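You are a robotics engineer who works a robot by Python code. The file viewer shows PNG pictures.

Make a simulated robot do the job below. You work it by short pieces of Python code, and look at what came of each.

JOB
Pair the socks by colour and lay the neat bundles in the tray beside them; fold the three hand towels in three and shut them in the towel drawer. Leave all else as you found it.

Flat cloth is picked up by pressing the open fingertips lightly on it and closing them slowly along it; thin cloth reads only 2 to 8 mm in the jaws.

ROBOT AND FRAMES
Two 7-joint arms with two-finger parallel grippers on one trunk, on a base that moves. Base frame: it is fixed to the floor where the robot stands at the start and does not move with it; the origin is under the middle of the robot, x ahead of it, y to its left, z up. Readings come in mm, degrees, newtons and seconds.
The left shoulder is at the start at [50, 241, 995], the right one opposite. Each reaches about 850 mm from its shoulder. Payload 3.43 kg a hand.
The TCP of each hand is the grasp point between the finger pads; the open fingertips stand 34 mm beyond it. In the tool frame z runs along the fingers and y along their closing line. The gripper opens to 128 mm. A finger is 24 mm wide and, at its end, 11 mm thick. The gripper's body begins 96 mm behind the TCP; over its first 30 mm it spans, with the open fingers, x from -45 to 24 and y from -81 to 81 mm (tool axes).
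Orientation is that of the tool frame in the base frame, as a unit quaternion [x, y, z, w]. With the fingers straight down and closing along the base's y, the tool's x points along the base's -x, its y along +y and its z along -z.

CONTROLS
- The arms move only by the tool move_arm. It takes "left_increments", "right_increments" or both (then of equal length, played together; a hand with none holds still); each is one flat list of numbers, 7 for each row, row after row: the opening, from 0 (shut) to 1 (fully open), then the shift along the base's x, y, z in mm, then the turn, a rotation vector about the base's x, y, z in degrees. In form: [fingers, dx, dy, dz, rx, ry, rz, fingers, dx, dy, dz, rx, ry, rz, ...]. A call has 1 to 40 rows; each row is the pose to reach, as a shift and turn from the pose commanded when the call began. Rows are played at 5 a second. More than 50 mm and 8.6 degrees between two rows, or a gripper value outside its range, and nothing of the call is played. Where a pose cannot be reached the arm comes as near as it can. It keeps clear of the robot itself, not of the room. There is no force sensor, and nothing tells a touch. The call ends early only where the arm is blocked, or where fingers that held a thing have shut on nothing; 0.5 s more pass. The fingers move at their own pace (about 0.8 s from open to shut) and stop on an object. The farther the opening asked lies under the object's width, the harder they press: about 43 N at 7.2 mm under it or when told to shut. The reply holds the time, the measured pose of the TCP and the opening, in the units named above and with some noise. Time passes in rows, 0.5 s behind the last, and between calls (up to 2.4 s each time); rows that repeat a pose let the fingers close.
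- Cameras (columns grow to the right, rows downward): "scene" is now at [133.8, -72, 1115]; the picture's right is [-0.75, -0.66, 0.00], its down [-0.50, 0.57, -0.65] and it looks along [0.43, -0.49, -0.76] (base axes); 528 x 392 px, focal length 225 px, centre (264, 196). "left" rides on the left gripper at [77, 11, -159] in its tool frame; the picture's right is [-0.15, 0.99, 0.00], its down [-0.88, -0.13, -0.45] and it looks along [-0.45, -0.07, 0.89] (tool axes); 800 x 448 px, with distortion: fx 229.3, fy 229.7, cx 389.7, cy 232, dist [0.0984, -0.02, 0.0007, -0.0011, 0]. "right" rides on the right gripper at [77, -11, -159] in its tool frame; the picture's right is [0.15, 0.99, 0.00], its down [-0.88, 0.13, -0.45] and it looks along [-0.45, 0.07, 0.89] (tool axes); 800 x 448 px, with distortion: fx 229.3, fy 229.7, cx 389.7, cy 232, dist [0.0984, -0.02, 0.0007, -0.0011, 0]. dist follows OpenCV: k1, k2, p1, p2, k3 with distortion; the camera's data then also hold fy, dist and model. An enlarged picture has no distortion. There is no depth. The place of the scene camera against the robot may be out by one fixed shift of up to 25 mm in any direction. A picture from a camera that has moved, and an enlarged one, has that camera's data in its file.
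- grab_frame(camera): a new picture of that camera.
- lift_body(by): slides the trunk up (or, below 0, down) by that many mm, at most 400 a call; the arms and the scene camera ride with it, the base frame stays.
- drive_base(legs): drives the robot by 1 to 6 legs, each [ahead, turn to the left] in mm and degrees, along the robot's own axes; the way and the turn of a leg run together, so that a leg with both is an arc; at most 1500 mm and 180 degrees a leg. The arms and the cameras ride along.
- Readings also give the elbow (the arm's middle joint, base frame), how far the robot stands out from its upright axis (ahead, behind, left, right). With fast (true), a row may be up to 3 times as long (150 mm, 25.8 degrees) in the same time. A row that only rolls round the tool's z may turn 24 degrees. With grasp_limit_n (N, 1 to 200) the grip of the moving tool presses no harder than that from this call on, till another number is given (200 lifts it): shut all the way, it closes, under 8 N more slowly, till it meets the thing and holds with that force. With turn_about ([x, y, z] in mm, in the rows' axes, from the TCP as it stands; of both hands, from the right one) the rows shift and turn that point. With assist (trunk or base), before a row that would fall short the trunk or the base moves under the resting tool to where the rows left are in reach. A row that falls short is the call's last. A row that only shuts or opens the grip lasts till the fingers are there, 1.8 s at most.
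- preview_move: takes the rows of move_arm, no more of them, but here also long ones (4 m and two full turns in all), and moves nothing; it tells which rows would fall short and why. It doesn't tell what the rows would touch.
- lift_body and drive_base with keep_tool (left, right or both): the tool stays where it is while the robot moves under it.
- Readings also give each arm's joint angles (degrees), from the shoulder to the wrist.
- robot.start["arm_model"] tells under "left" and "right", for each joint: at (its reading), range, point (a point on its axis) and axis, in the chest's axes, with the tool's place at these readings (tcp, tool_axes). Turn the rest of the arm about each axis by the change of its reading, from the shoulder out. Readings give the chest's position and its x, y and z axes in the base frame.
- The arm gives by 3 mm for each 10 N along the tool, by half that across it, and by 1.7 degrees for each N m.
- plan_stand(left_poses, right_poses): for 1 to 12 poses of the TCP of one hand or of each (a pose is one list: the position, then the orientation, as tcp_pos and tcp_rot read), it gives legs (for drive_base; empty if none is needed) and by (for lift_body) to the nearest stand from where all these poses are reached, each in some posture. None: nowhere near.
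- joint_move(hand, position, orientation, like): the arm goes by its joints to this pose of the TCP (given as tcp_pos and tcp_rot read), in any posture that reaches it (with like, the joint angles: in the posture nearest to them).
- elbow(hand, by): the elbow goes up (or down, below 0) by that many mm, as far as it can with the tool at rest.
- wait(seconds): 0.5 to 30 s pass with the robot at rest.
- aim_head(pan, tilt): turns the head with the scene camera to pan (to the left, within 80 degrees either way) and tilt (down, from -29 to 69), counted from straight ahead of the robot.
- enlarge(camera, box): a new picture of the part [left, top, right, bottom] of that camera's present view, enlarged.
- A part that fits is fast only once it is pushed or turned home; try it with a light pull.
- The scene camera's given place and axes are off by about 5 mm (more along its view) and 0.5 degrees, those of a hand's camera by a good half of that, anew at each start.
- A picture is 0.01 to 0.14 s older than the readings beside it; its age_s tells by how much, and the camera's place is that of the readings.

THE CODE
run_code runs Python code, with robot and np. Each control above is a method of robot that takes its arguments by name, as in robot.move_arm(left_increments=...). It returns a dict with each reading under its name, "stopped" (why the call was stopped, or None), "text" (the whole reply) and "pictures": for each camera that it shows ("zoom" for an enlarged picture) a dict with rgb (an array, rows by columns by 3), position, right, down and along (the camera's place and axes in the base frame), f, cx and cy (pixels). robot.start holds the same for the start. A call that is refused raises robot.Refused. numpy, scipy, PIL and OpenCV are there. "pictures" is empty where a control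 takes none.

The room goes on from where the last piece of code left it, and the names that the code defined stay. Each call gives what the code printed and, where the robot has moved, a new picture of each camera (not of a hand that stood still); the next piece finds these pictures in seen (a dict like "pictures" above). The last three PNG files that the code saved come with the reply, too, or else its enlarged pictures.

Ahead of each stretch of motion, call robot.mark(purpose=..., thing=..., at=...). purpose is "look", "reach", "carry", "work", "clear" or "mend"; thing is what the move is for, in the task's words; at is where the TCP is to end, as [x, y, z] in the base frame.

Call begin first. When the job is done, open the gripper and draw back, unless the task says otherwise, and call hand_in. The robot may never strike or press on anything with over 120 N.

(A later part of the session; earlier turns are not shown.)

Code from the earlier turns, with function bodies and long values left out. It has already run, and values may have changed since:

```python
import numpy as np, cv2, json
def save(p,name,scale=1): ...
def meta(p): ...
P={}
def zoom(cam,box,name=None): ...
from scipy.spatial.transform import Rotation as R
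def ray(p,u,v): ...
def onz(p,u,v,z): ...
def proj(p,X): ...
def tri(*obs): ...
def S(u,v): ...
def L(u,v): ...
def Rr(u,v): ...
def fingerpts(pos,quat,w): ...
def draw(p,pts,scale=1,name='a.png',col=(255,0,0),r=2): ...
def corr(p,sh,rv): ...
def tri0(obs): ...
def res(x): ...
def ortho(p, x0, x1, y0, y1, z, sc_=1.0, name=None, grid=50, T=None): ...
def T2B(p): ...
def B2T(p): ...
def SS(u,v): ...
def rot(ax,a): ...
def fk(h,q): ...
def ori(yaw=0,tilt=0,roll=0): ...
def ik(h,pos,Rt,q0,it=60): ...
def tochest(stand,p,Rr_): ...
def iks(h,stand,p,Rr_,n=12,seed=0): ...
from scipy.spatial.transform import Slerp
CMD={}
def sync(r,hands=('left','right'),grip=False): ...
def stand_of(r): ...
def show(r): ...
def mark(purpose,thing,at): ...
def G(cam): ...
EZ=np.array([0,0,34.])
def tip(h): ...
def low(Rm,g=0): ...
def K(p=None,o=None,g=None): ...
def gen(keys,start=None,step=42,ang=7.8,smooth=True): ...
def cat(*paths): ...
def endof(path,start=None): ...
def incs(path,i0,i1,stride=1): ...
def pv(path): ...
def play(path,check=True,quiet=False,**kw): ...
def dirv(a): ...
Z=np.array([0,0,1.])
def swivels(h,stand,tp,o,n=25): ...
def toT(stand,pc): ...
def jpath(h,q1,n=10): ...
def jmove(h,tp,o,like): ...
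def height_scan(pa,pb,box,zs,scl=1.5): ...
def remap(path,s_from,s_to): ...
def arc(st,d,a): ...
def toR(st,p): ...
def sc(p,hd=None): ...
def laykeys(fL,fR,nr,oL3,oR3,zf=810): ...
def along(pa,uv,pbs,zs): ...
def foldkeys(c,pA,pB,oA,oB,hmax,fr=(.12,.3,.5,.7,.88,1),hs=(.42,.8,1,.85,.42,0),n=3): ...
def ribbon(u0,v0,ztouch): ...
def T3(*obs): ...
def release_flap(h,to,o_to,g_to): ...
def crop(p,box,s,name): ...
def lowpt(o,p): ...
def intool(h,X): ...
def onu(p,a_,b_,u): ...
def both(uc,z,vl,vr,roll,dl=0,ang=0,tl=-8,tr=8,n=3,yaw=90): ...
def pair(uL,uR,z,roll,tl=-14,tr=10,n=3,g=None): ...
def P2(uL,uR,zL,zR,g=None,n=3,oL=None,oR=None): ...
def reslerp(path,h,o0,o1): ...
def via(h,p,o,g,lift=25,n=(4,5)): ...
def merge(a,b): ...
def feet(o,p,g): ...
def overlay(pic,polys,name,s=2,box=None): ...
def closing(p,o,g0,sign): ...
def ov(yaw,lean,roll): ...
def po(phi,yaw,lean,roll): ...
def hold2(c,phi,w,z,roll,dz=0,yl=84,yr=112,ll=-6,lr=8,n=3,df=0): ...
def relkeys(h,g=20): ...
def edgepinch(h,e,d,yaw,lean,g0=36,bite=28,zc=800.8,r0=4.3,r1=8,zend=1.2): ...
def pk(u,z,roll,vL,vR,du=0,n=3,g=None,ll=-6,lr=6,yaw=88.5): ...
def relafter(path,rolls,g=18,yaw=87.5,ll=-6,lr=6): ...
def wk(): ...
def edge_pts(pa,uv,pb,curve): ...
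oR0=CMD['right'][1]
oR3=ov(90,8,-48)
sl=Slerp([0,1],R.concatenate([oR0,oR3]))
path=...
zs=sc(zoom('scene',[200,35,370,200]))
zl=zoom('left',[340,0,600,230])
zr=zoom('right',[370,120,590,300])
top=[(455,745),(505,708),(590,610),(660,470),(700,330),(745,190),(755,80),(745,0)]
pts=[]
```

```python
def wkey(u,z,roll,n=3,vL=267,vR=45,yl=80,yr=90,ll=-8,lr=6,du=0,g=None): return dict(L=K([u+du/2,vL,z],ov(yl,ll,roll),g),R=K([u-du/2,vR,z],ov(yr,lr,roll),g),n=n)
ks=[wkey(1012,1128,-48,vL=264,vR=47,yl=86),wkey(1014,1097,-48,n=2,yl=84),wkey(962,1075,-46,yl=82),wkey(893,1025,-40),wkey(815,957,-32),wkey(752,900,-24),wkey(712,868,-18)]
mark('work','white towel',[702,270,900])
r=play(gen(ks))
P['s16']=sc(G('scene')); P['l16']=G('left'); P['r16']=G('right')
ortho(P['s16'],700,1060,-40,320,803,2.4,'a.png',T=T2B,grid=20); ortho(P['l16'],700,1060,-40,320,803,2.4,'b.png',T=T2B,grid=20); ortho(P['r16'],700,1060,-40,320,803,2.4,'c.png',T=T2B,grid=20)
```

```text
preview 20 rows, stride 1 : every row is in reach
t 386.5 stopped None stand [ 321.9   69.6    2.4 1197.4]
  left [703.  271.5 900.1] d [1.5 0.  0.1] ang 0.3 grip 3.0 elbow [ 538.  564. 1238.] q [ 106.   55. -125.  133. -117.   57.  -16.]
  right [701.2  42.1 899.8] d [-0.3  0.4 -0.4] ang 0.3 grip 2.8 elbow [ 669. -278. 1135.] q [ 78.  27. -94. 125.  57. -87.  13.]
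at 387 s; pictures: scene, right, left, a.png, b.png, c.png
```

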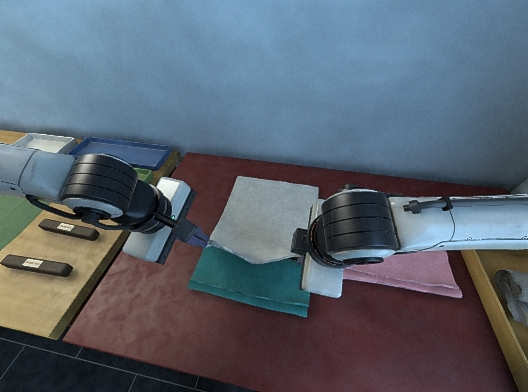

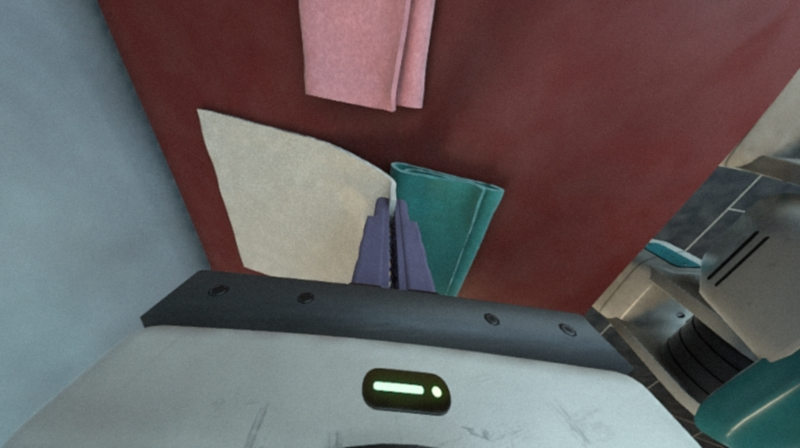

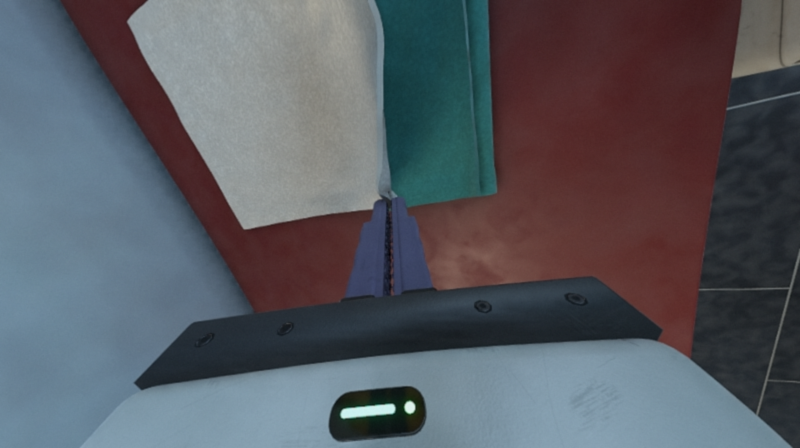

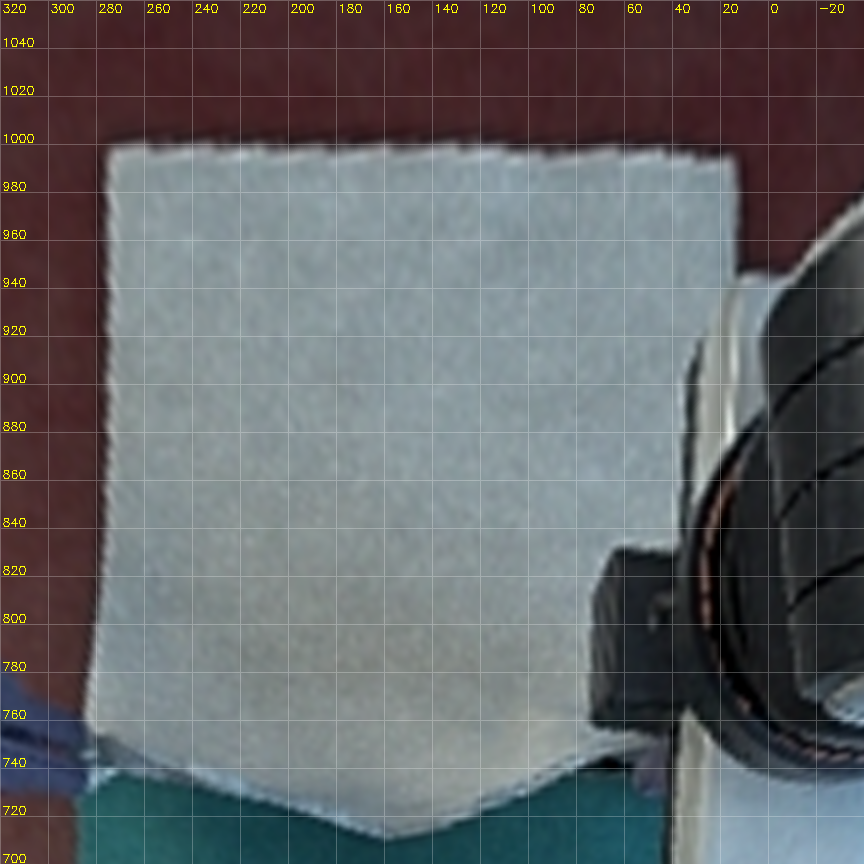

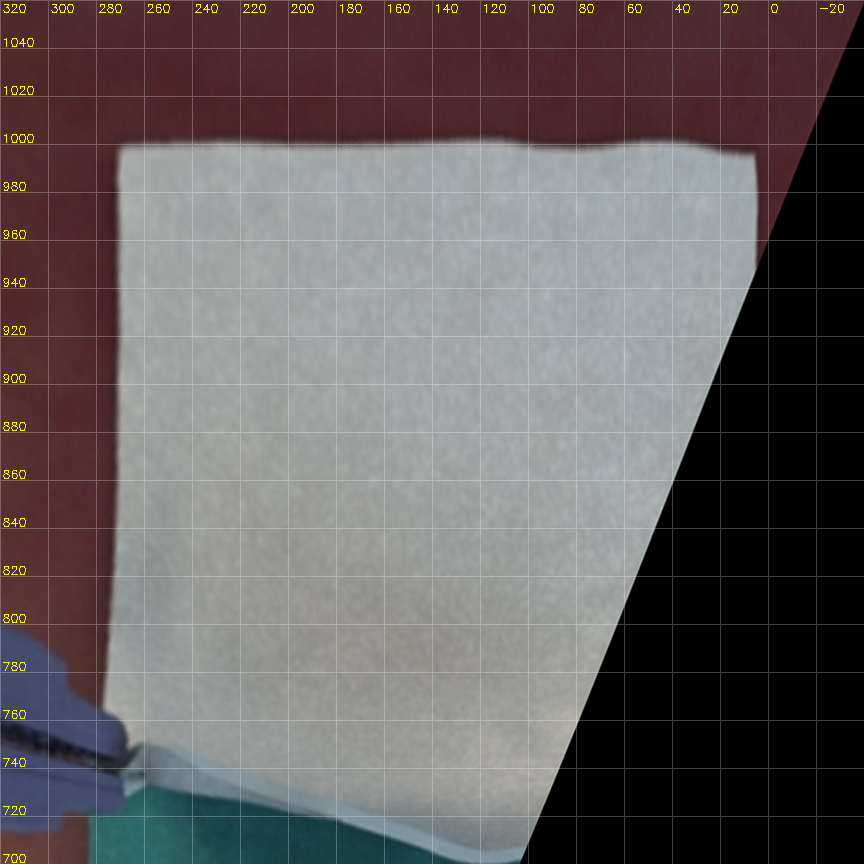

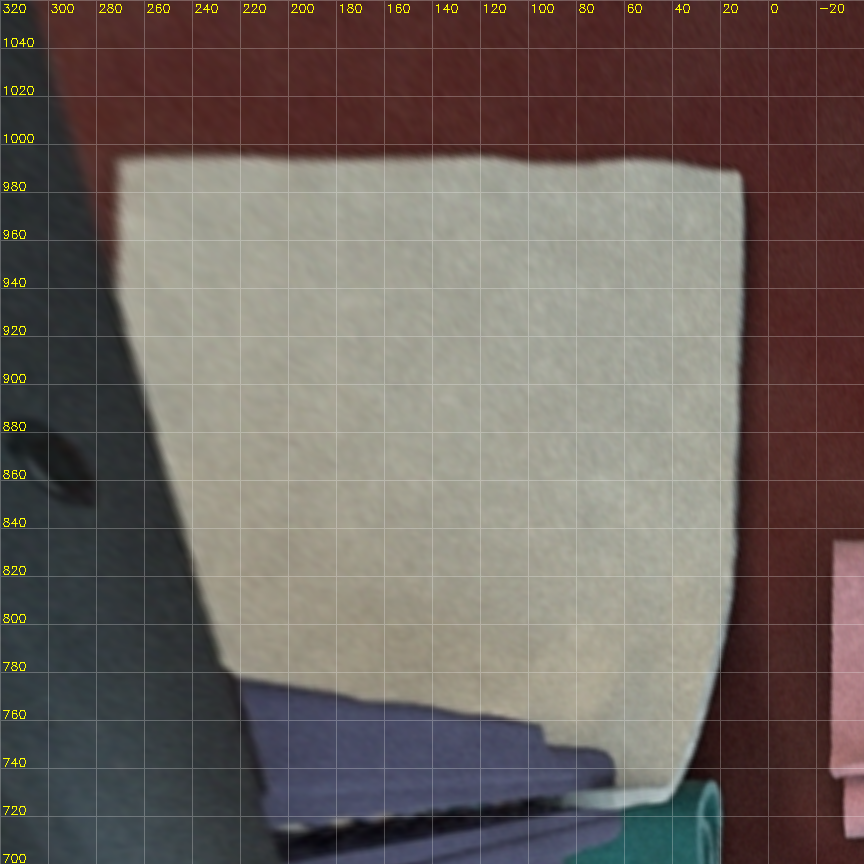

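```python
kw=dict(vL=263.5,vR=34)
ks=[wkey(692,878,-16,n=3,vL=264,vR=36),wkey(730,888,-5,yl=84,ll=-7,**kw),wkey(772,882,8,yl=90,ll=-7,**kw),wkey(806,857,15,yl=96,ll=-7,**kw),wkey(818,832,18,yl=100,ll=-7,**kw)]
path=gen(ks)
test=gen([wkey(826,816,19,yl=100,ll=-7,**kw),wkey(848,836,14,yl=100,ll=-7,**kw),wkey(875,866,4,yl=100,ll=-7,**kw)],start=endof(path))
if pv(cat(path,test)):
    mark('work','white towel',[828,267,864]); r=play(path,check=False)
    P['s16']=sc(G('scene')); P['l16']=G('left'); P['r16']=G('right')
    ortho(P['s16'],700,1060,-40,320,803,2.4,'a.png',T=T2B,grid=20); ortho(P['l16'],700,1060,-40,320,803,2.4,'b.png',T=T2B,grid=20); ortho(P['r16'],700,1060,-40,320,803,2.4,'c.png',T=T2B,grid=20)
```

```text
preview 24 rows, stride 1 : every row is in reach
t 392.9 stopped None stand [ 321.9   69.6    2.4 1197.4]
  left [829.6 267.5 864.8] d [1.1 0.  0.7] ang 0.5 grip 2.8 elbow [ 651.  425. 1192.] q [  90.   22. -115.   59.  -61.   81.  -54.]
  right [828.4  30.4 863.8] d [-0.1 -0.2 -0.4] ang 0.3 grip 2.8 elbow [ 685. -199. 1121.] q [ 75.  12. -84.  56.  94. -92. -44.]
at 393 s; pictures: scene, right, left, a.png, b.png, c.png
```

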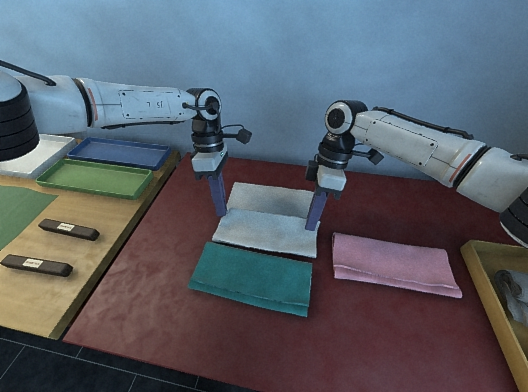

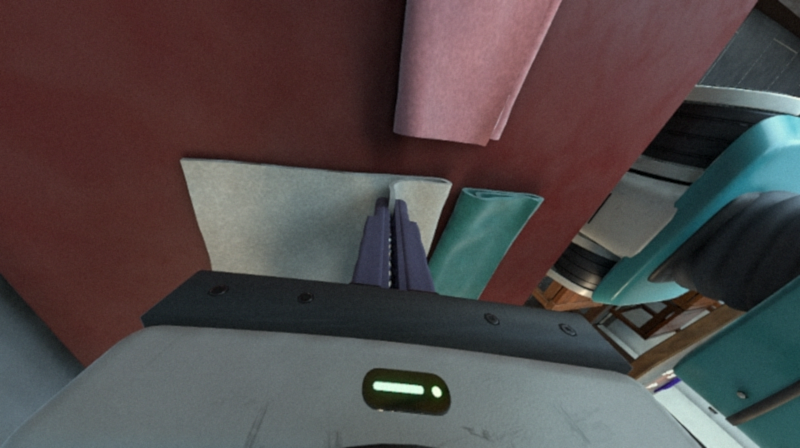

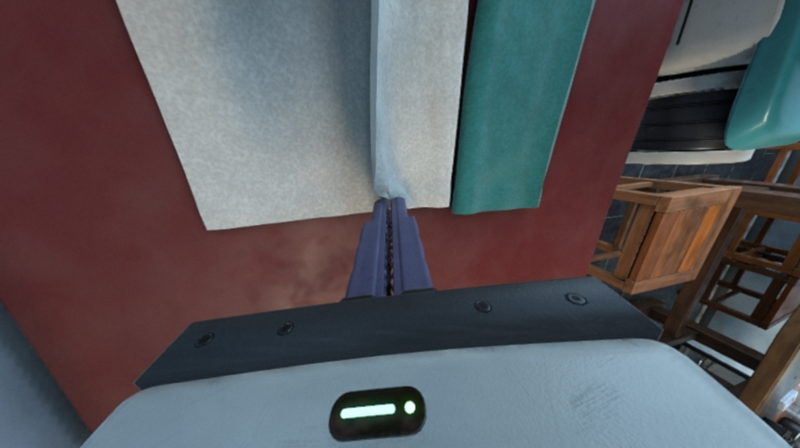

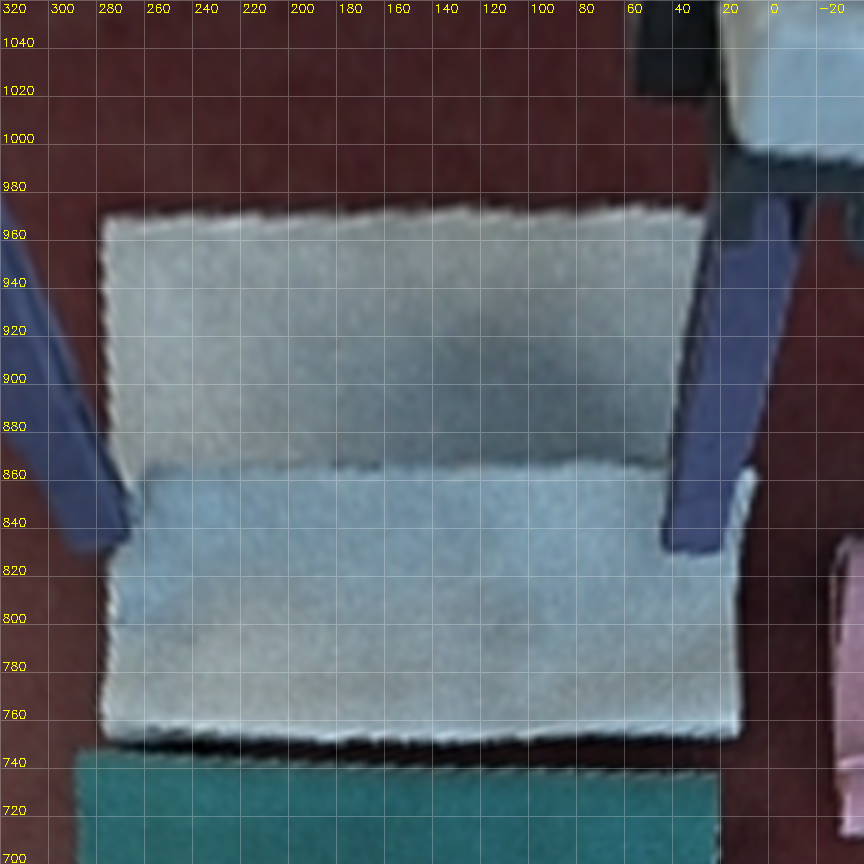

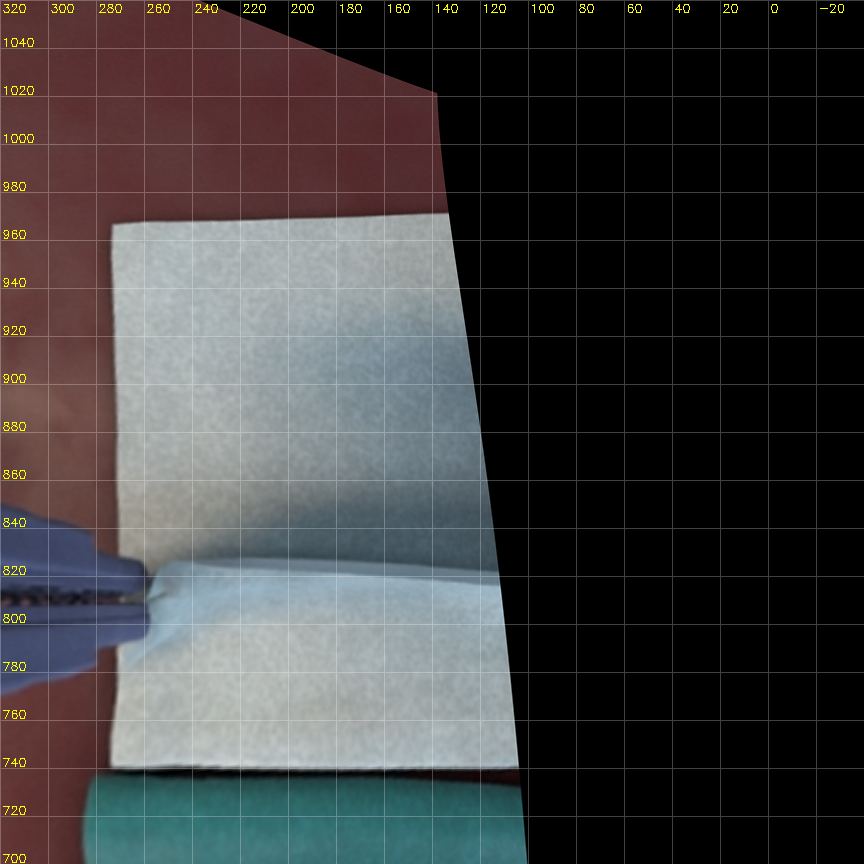

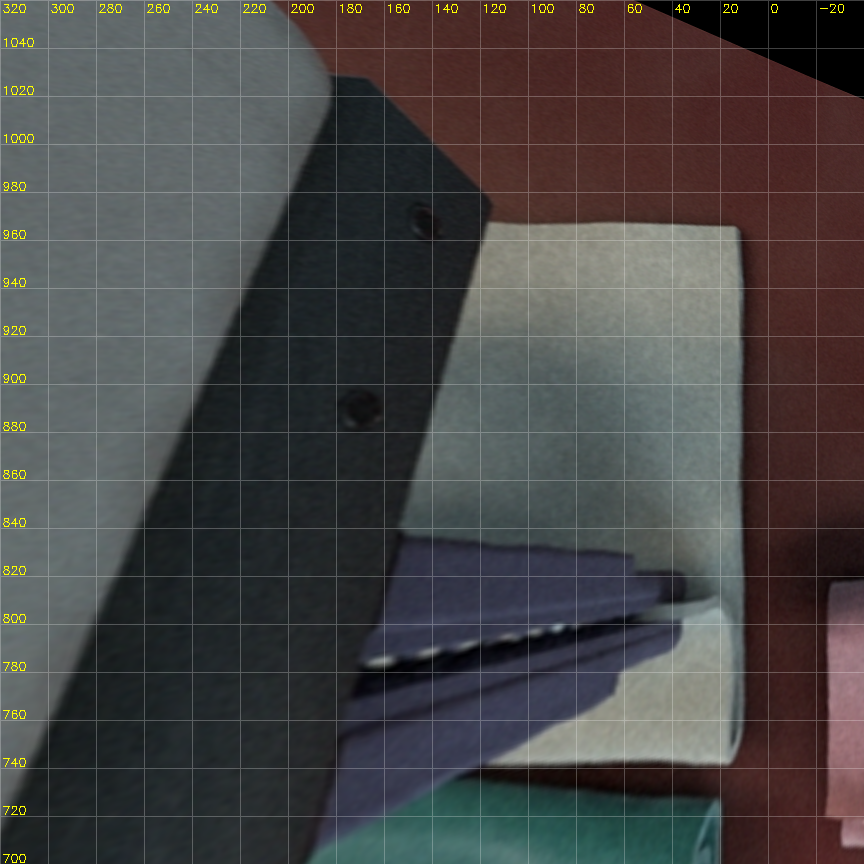

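```python
kw=dict(vL=264,vR=33)
fin=gen([wkey(822,816,20,yl=100,ll=-7,**kw)])
sv=dict(CMD)
for h in fin: p_,o_,g_=fin[h][-1]; CMD[h]=(p_-o_.apply(EZ),o_,g_)
rk=merge(relkeys('left',19),relkeys('right',18)); CMD.update(sv)
for k,roll,ex in zip(rk,(20,16,8),(0,3,10)):
    k['L']=(k['L'][0]+[ex,0,0],ov(101,-7,roll),k['L'][2]); k['R']=(k['R'][0]+[ex,0,0],ov(88,7,roll),k['R'][2])
rel=gen(rk,start=endof(fin))
for ang,tl in ((15,9),(20,10),(25,11),(30,12)):
    dl,sl_=edgepinch('left',(967.5,258),180+ang,90+ang,-tl,g0=38,zc=800.8+12*np.sin(np.radians(tl))-.9,r0=3.6,r1=6.5); dr,sr_=edgepinch('right',(968,28),180-ang,90-ang,tl,g0=38,zc=800.8+12*np.sin(np.radians(tl))-.9,r0=3.6,r1=6.5)
    go=gen([dict(L=K(dl[0]['L'][0]+Z*22,dl[0]['L'][1],38),R=K(dr[0]['R'][0]+Z*22,dr[0]['R'][1],38),n=4)],start=endof(rel))
    down=gen(merge(dl,dr),start=endof(go)); shut=gen(merge(sl_,sr_),start=endof(down),smooth=False)
    print(ang,tl); ok=pv(cat(fin,rel,go,down,shut))
    if ok: break
```

```text
15 9
preview 32 rows, stride 1 : left hand would fall short: row 18, 19, 20, 21, 22, 23, 24, 25, 26, 27, 28, 29, 30 (row 18: joint 4 at its end (1 is at the shoulder); short by 7.0 mm and 0.0 degrees; the last pose is in reach with the trunk moved by -50.0 mm; with assist the robot looks for a place from which the rows are in reach)
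right hand would fall short: row 20, 21, 22 (row 20: the arm is stretched; short by 5.0 mm and 0.0 degrees; another posture of the arm reaches the last pose; with assist the robot looks for a place from which the rows are in reach)
20 10
preview 32 rows, stride 1 : every row is in reach
at 393 s; pictures: scene
```

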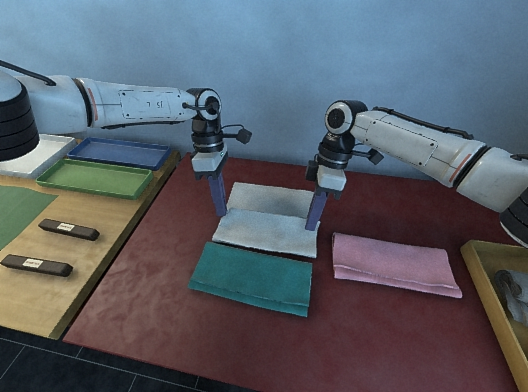

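```python
ang,tl=25,10.5
def farp(eL,eR):
    zc=800.8+12*np.sin(np.radians(tl))-.9
    return edgepinch('left',eL,180+ang,90+ang,-tl,g0=38,zc=zc,r0=3.8,r1=7),edgepinch('right',eR,180-ang,90-ang,tl,g0=38,zc=zc,r0=3.8,r1=7)
(dl,sl_),(dr,sr_)=farp((967.5,259),(968,27))
go=gen([dict(L=K(dl[0]['L'][0]+Z*22,dl[0]['L'][1],38),R=K(dr[0]['R'][0]+Z*22,dr[0]['R'][1],38),n=5)],start=endof(rel))
down=gen(merge(dl,dr),start=endof(go)); shut=gen(merge(sl_,sr_),start=endof(down),smooth=False)
if pv(cat(fin,rel,go,down,shut)):
    mark('work','white towel',[834,268,848]); play(fin,quiet=True,check=False)
    mark('reach','white towel',[958,262,870]); r=play(cat(rel,go),check=False); sync(r)
    P['s16']=sc(G('scene')); P['l16']=G('left'); P['r16']=G('right')
    ortho(P['s16'],700,1060,-40,320,803,2.4,'a.png',T=T2B,grid=20); ortho(P['l16'],700,1060,-40,320,803,2.4,'b.png',T=T2B,grid=20); ortho(P['r16'],700,1060,-40,320,803,2.4,'c.png',T=T2B,grid=20)
```

```text
preview 33 rows, stride 1 : every row is in reach
t 397.5 stopped None stand [ 321.9   69.6    2.4 1197.9]
  left [960.1 261.8 869.1] d [ 1.4  0.  -0.3] ang 0.4 grip 38.2 elbow [ 667.  359. 1167.] q [  86.   10. -112.   28.  -61.   73.  -54.]
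  right [959.   24.6 869.3] d [-0.3  0.4 -0.1] ang 0.2 grip 37.6 elbow [ 689. -157. 1137.] q [ 78.   4. -82.  32.  86. -77. -35.]
at 397 s; pictures: scene, right, left, a.png, b.png, c.png
```

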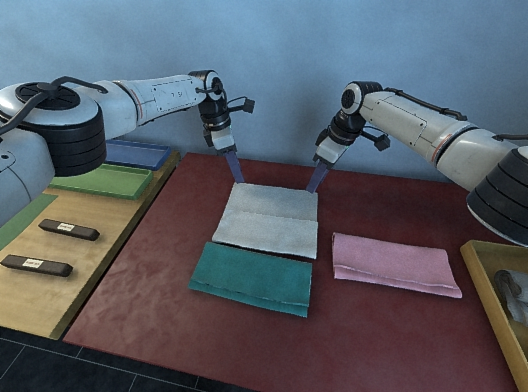

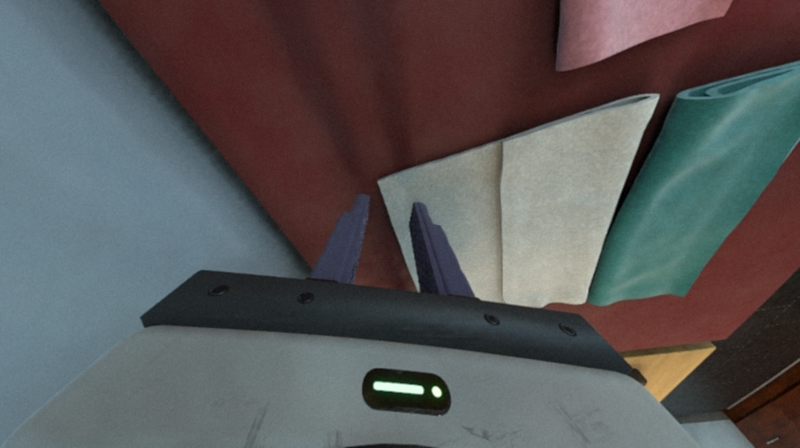

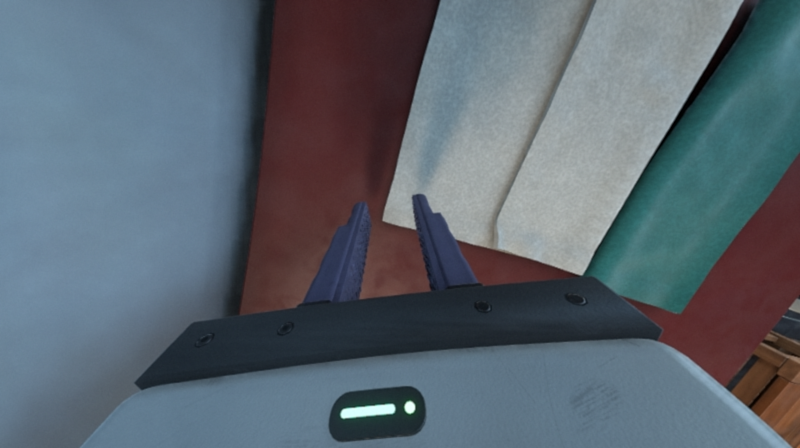

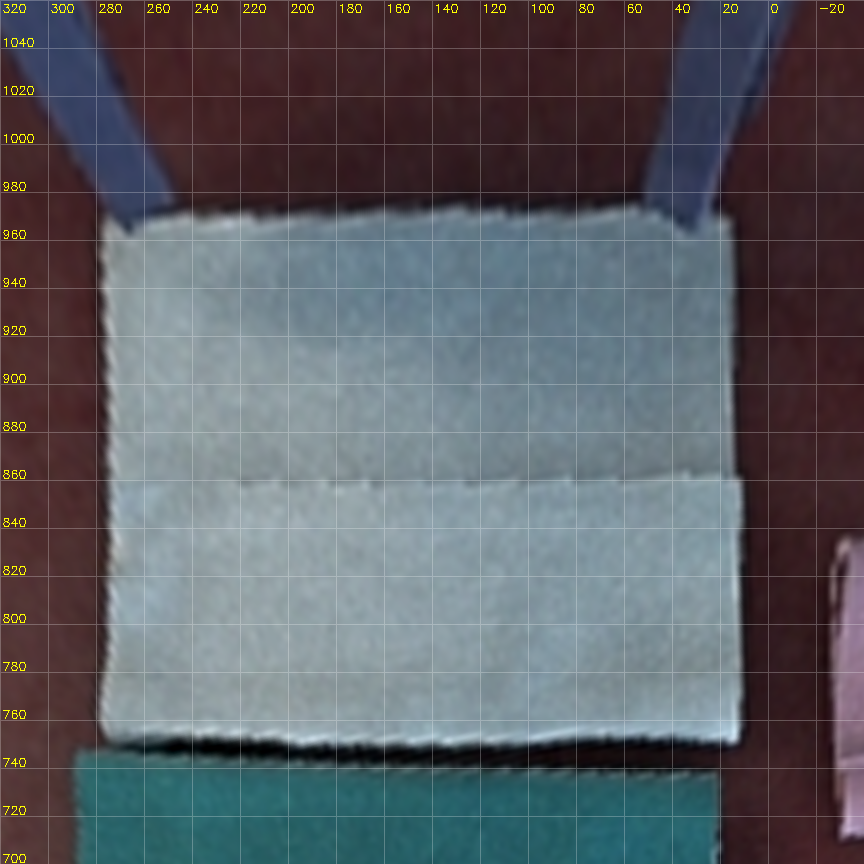

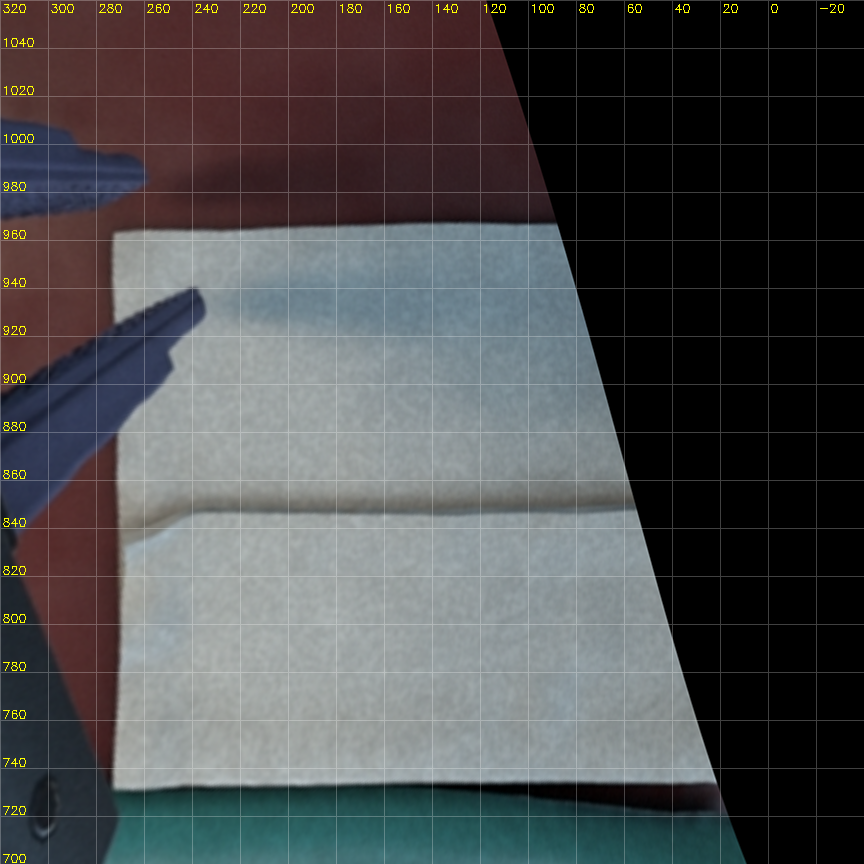

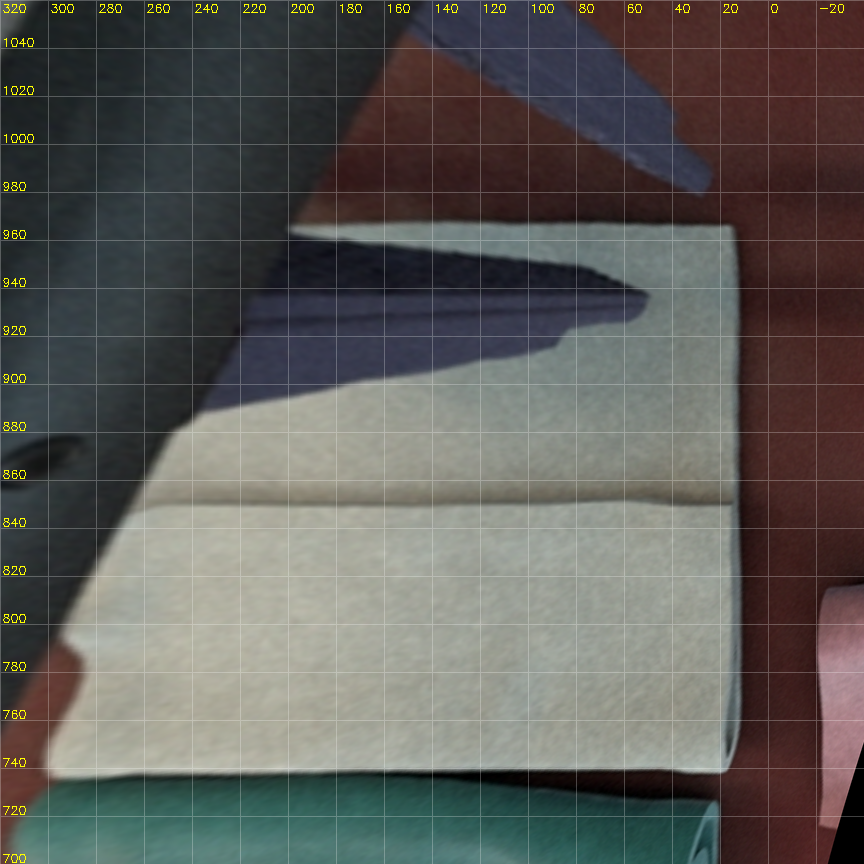

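```python
save(zoom('left',[450,190,600,290]),'c.png',2)
(dl,sl_),(dr,sr_)=farp((964.5,258),(966.5,29))
down=gen(merge(dl,dr)); shut=gen(merge(sl_,sr_),start=endof(down),smooth=False)
mark('reach','white towel',[942,254,837])
r=play(cat(down,shut))
save(zoom('left',[310,130,560,290]),'a.png',1.5); save(zoom('right',[310,130,560,290]),'b.png',1.5)
```

```text
preview 17 rows, stride 1 : every row is in reach
t 401.0 stopped None stand [ 321.9   69.6    2.4 1197.9]
  left [941.4 254.1 837.7] d [-0.6 -0.3  1.2] ang 0.2 grip 3.6 elbow [ 665.  360. 1150.] q [  82.   10. -111.   28.  -60.   72.  -54.]
  right [943.8  32.9 837.1] d [-0.2  0.2  0.6] ang 0.5 grip 6.4 elbow [ 684. -142. 1120.] q [ 75.   1. -80.  27.  87. -77. -38.]
at 401 s; pictures: scene, right, left, c.png, a.png, b.png
```

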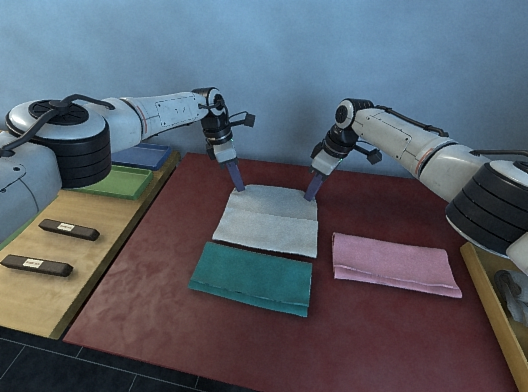

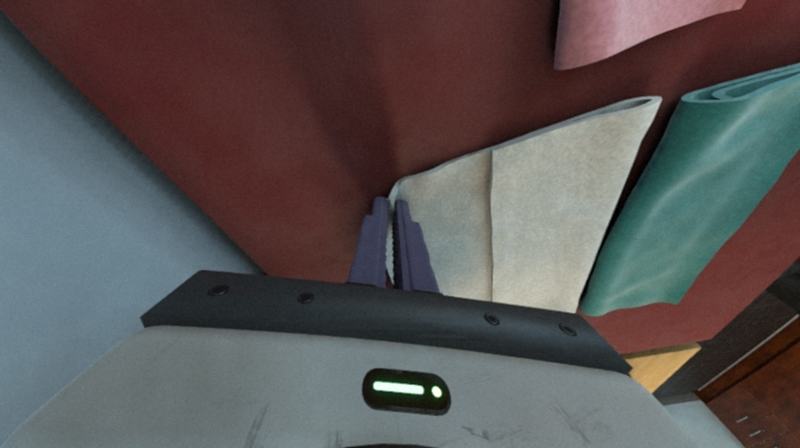

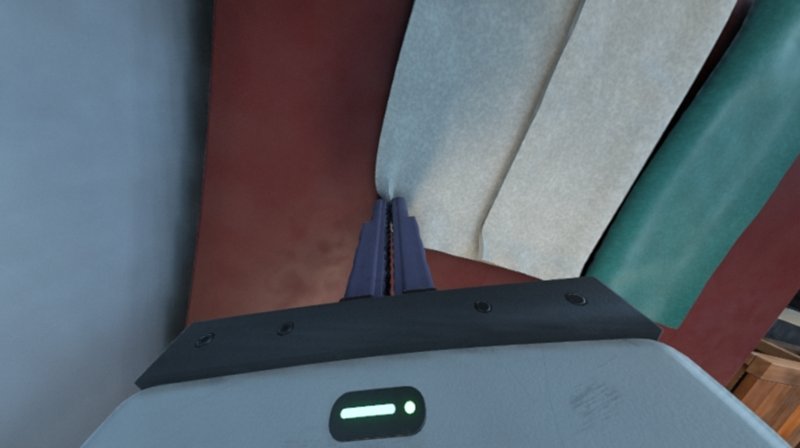

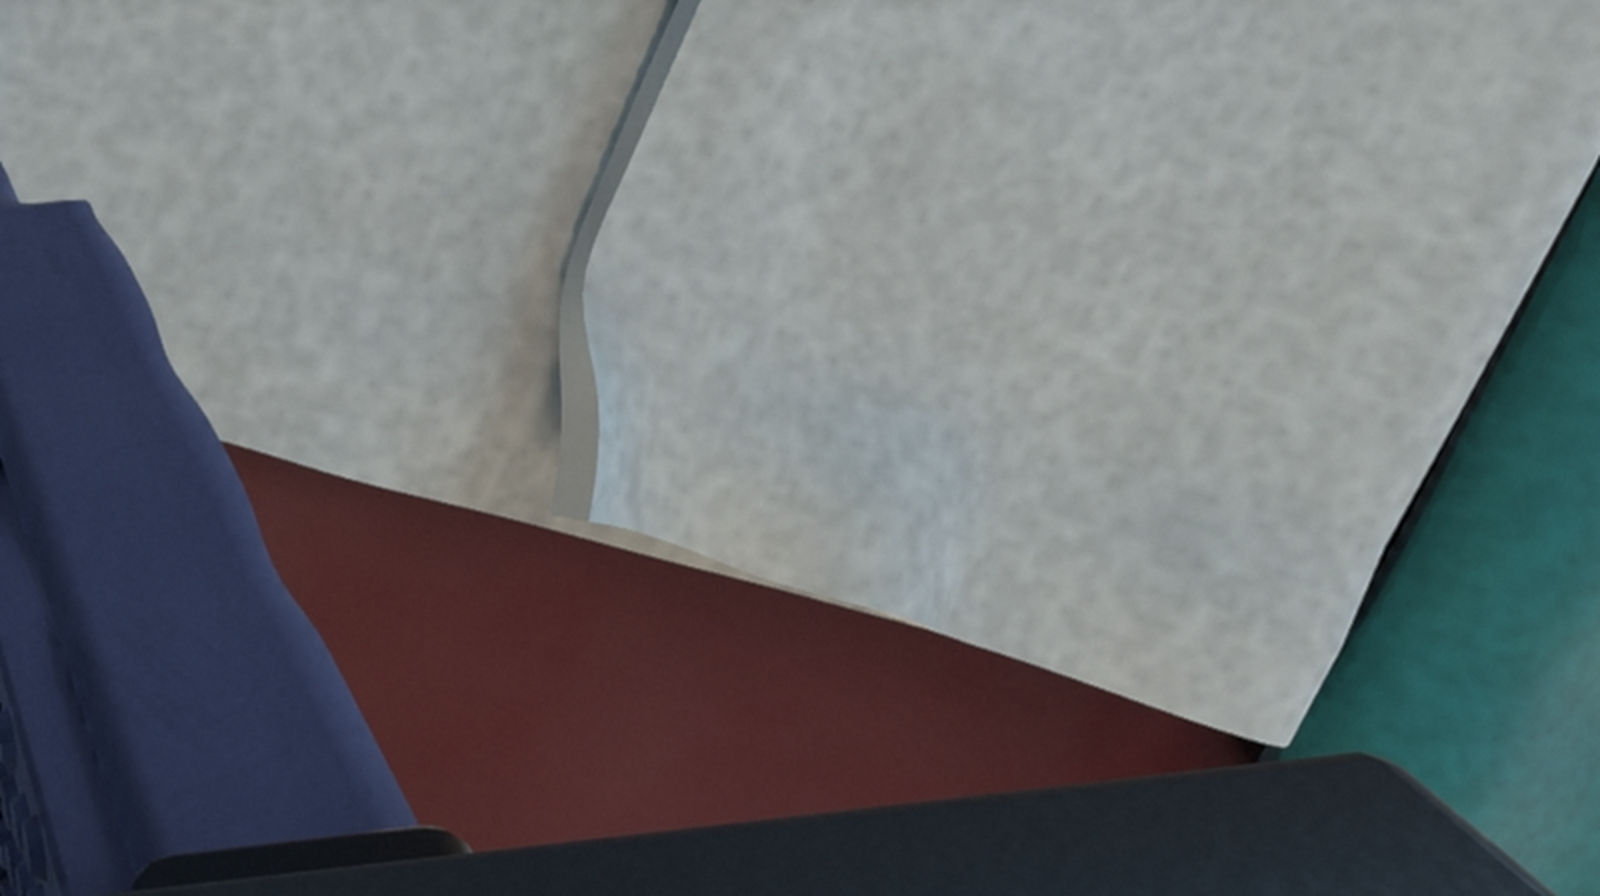

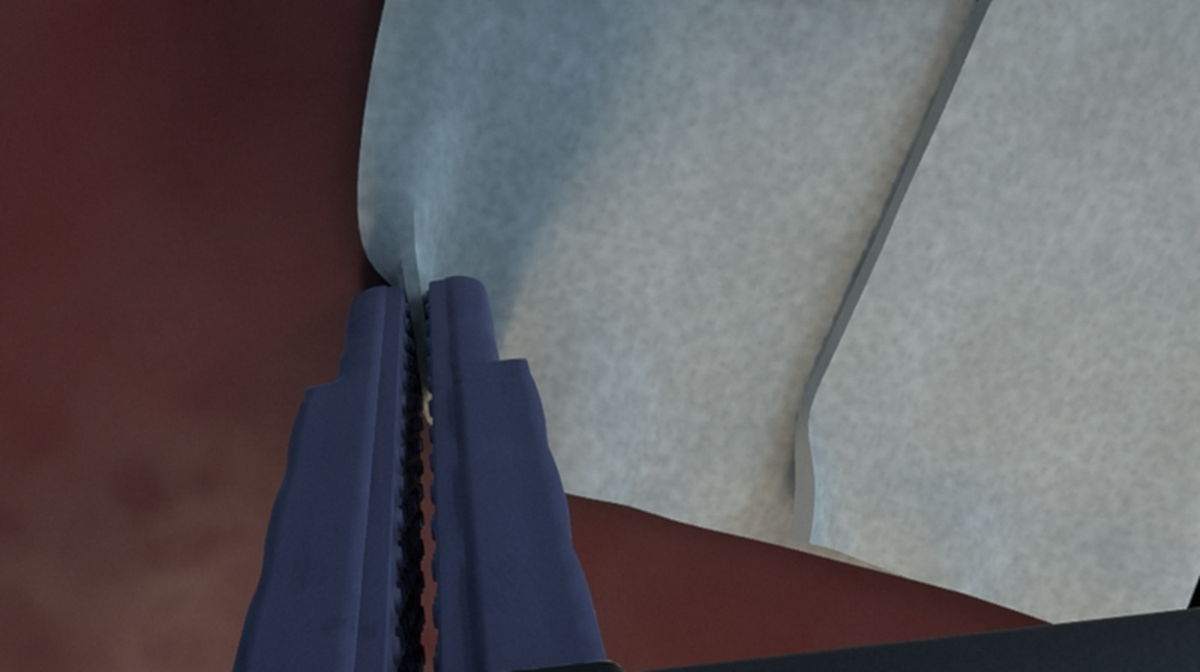

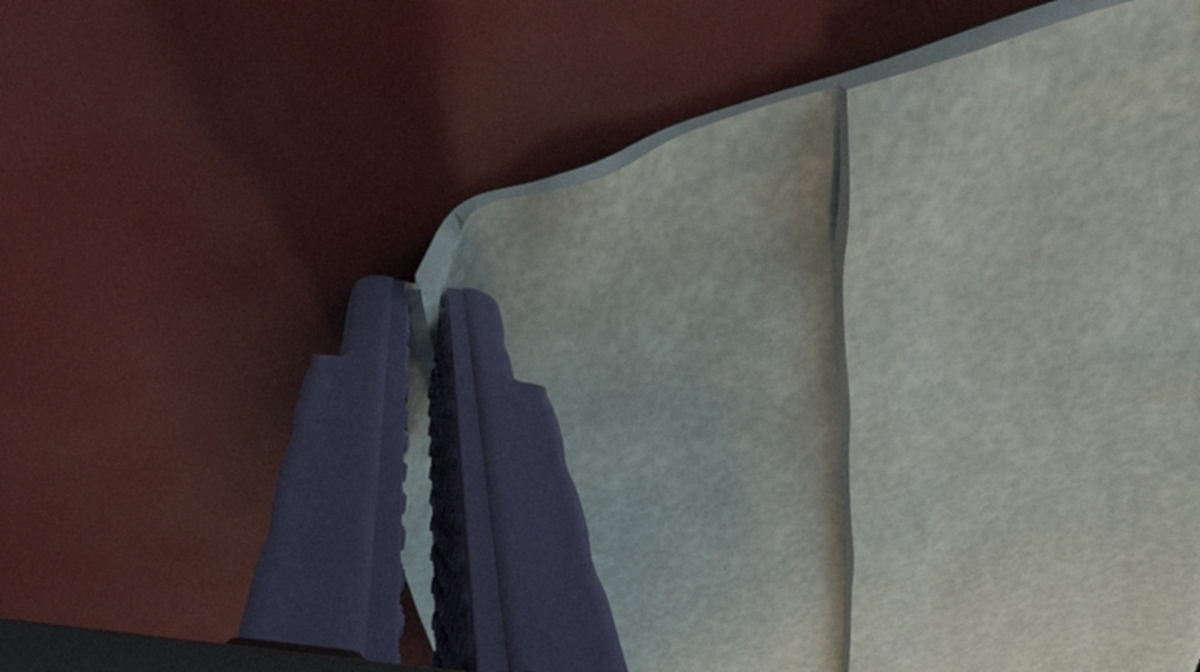

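```python
print(tip('left'),tip('right'))
F_=965.5; kw=dict(vL=246.5,vR=40,du=-1.5,ll=-8,lr=8)
ks=[wkey(F_-34,830,2,yl=111,yr=69,**kw),wkey(F_-66,862,-6,yl=102,yr=78,**kw),wkey(F_-112,870,-15,yl=92,yr=88,**kw),wkey(F_-158,852,-23,yl=84,yr=96,**kw),wkey(F_-181,833,-28,yl=80,yr=100,**kw),wkey(F_-180,821,-28,yl=80,yr=100,n=2,**kw)]
fold=gen(ks)
mark('work','white towel',[769,251,851]); r=play(fold)
save(zoom('left',[260,100,520,280]),'a.png',1.5); save(zoom('right',[260,100,520,280]),'b.png',1.5); save(zoom('scene',[190,170,350,290]),'c.png',2)
```

```text
[940.9 247.  803.3] [942.9  40.  803.3]
preview 17 rows, stride 1 : every row is in reach
t 405.4 stopped None stand [ 321.9   69.6    2.4 1197.9]
  left [768.3 251.1 851.6] d [-0.5  0.4  0.9] ang 0.3 grip 3.4 elbow [ 581.  532. 1206.] q [  95.   45. -126.  122. -138.   52.   -2.]
  right [770.4  35.4 851.4] d [ 0.1 -0.4  0.7] ang 0.5 grip 4.0 elbow [ 663. -286. 1124.] q [  76.   28. -103.  116.   40.  -75.    3.]
at 405 s; pictures: scene, right, left, a.png, b.png, c.png
```

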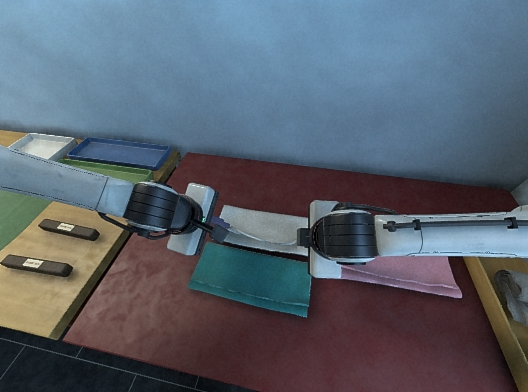

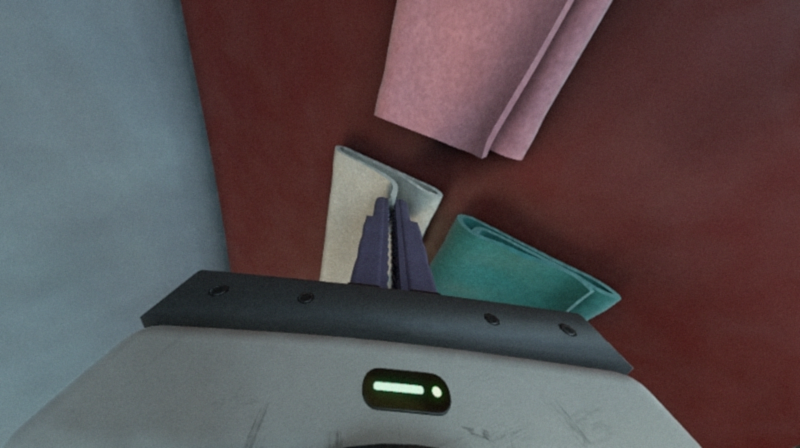

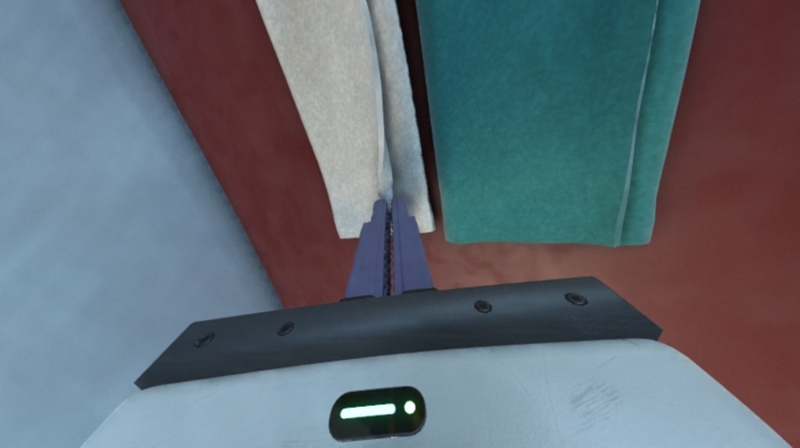

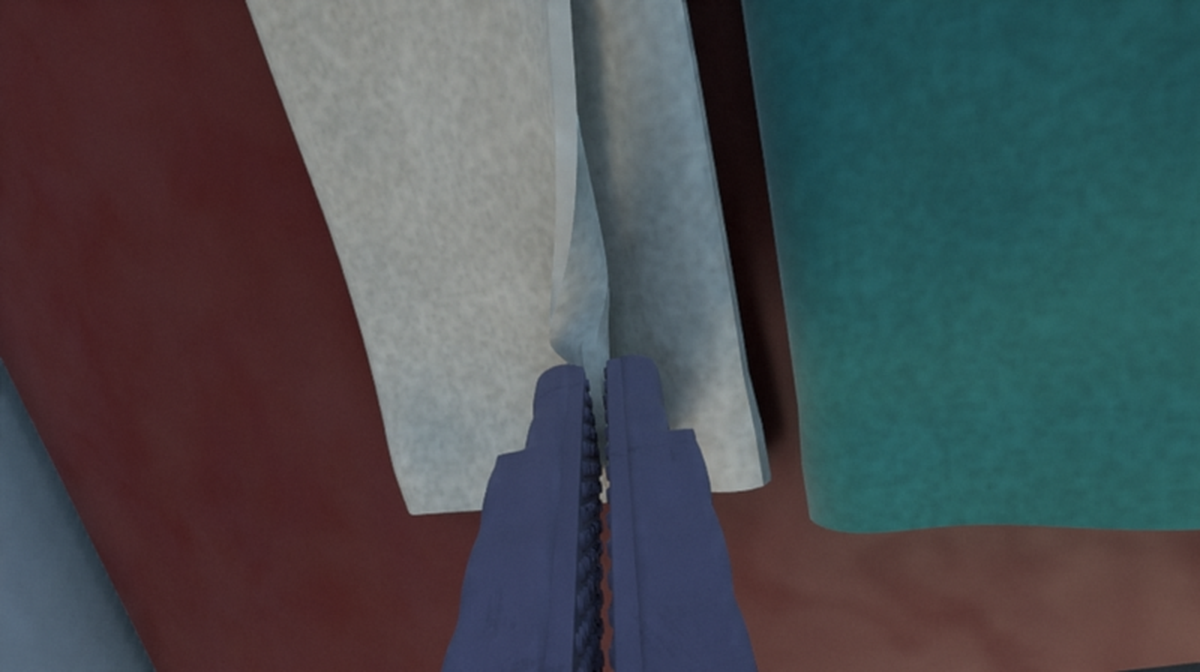

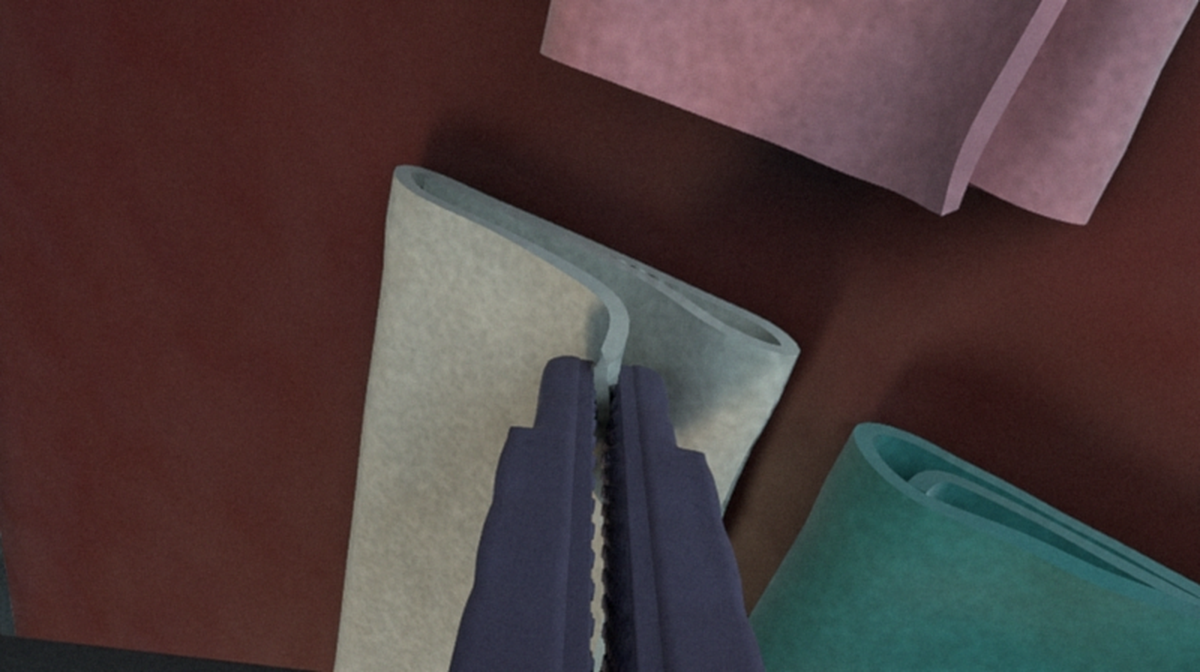

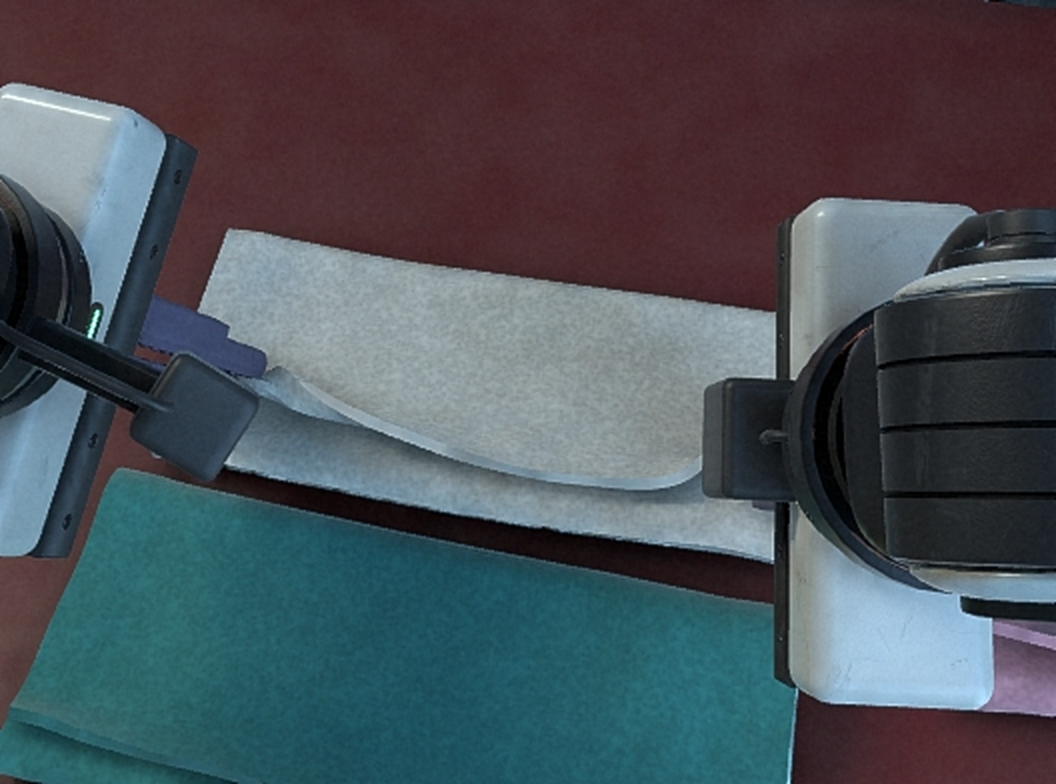

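```python
rk=merge(relkeys('left',20),relkeys('right',20))
for k,roll in zip(rk,(-27,-22,-13)):
    k['L']=(k['L'][0],ov(80,-8,roll),k['L'][2]); k['R']=(k['R'][0],ov(100,8,roll),k['R'][2])
rel=gen(rk)
mark('clear','white towel',rel['left'][-1][0]+Z*33); r=play(rel)
P['s16']=sc(G('scene')); P['l16']=G('left'); P['r16']=G('right')
ortho(P['s16'],580,920,-60,320,812,2.4,'a.png',T=T2B,grid=20); ortho(P['l16'],580,920,-60,320,812,2.4,'b.png',T=T2B,grid=20); ortho(P['r16'],580,920,-60,320,812,2.4,'c.png',T=T2B,grid=20)
```

```text
preview 8 rows, stride 1 : every row is in reach
t 407.5 stopped None stand [ 321.9   69.6    2.4 1197.8]
  left [738.  261.4 903.5] d [-0.1  0.1  1. ] ang 0.3 grip 20.2 elbow [ 564.  541. 1253.] q [ 107.   48. -124.  122. -102.   54.  -26.]
  right [739.7  25.  903.5] d [ 0.1 -0.1  1. ] ang 0.4 grip 20.0 elbow [ 662. -305. 1158.] q [ 82.  32. -94. 118.  67. -78.  -9.]
at 407 s; pictures: scene, right, left, a.png, b.png, c.png
```

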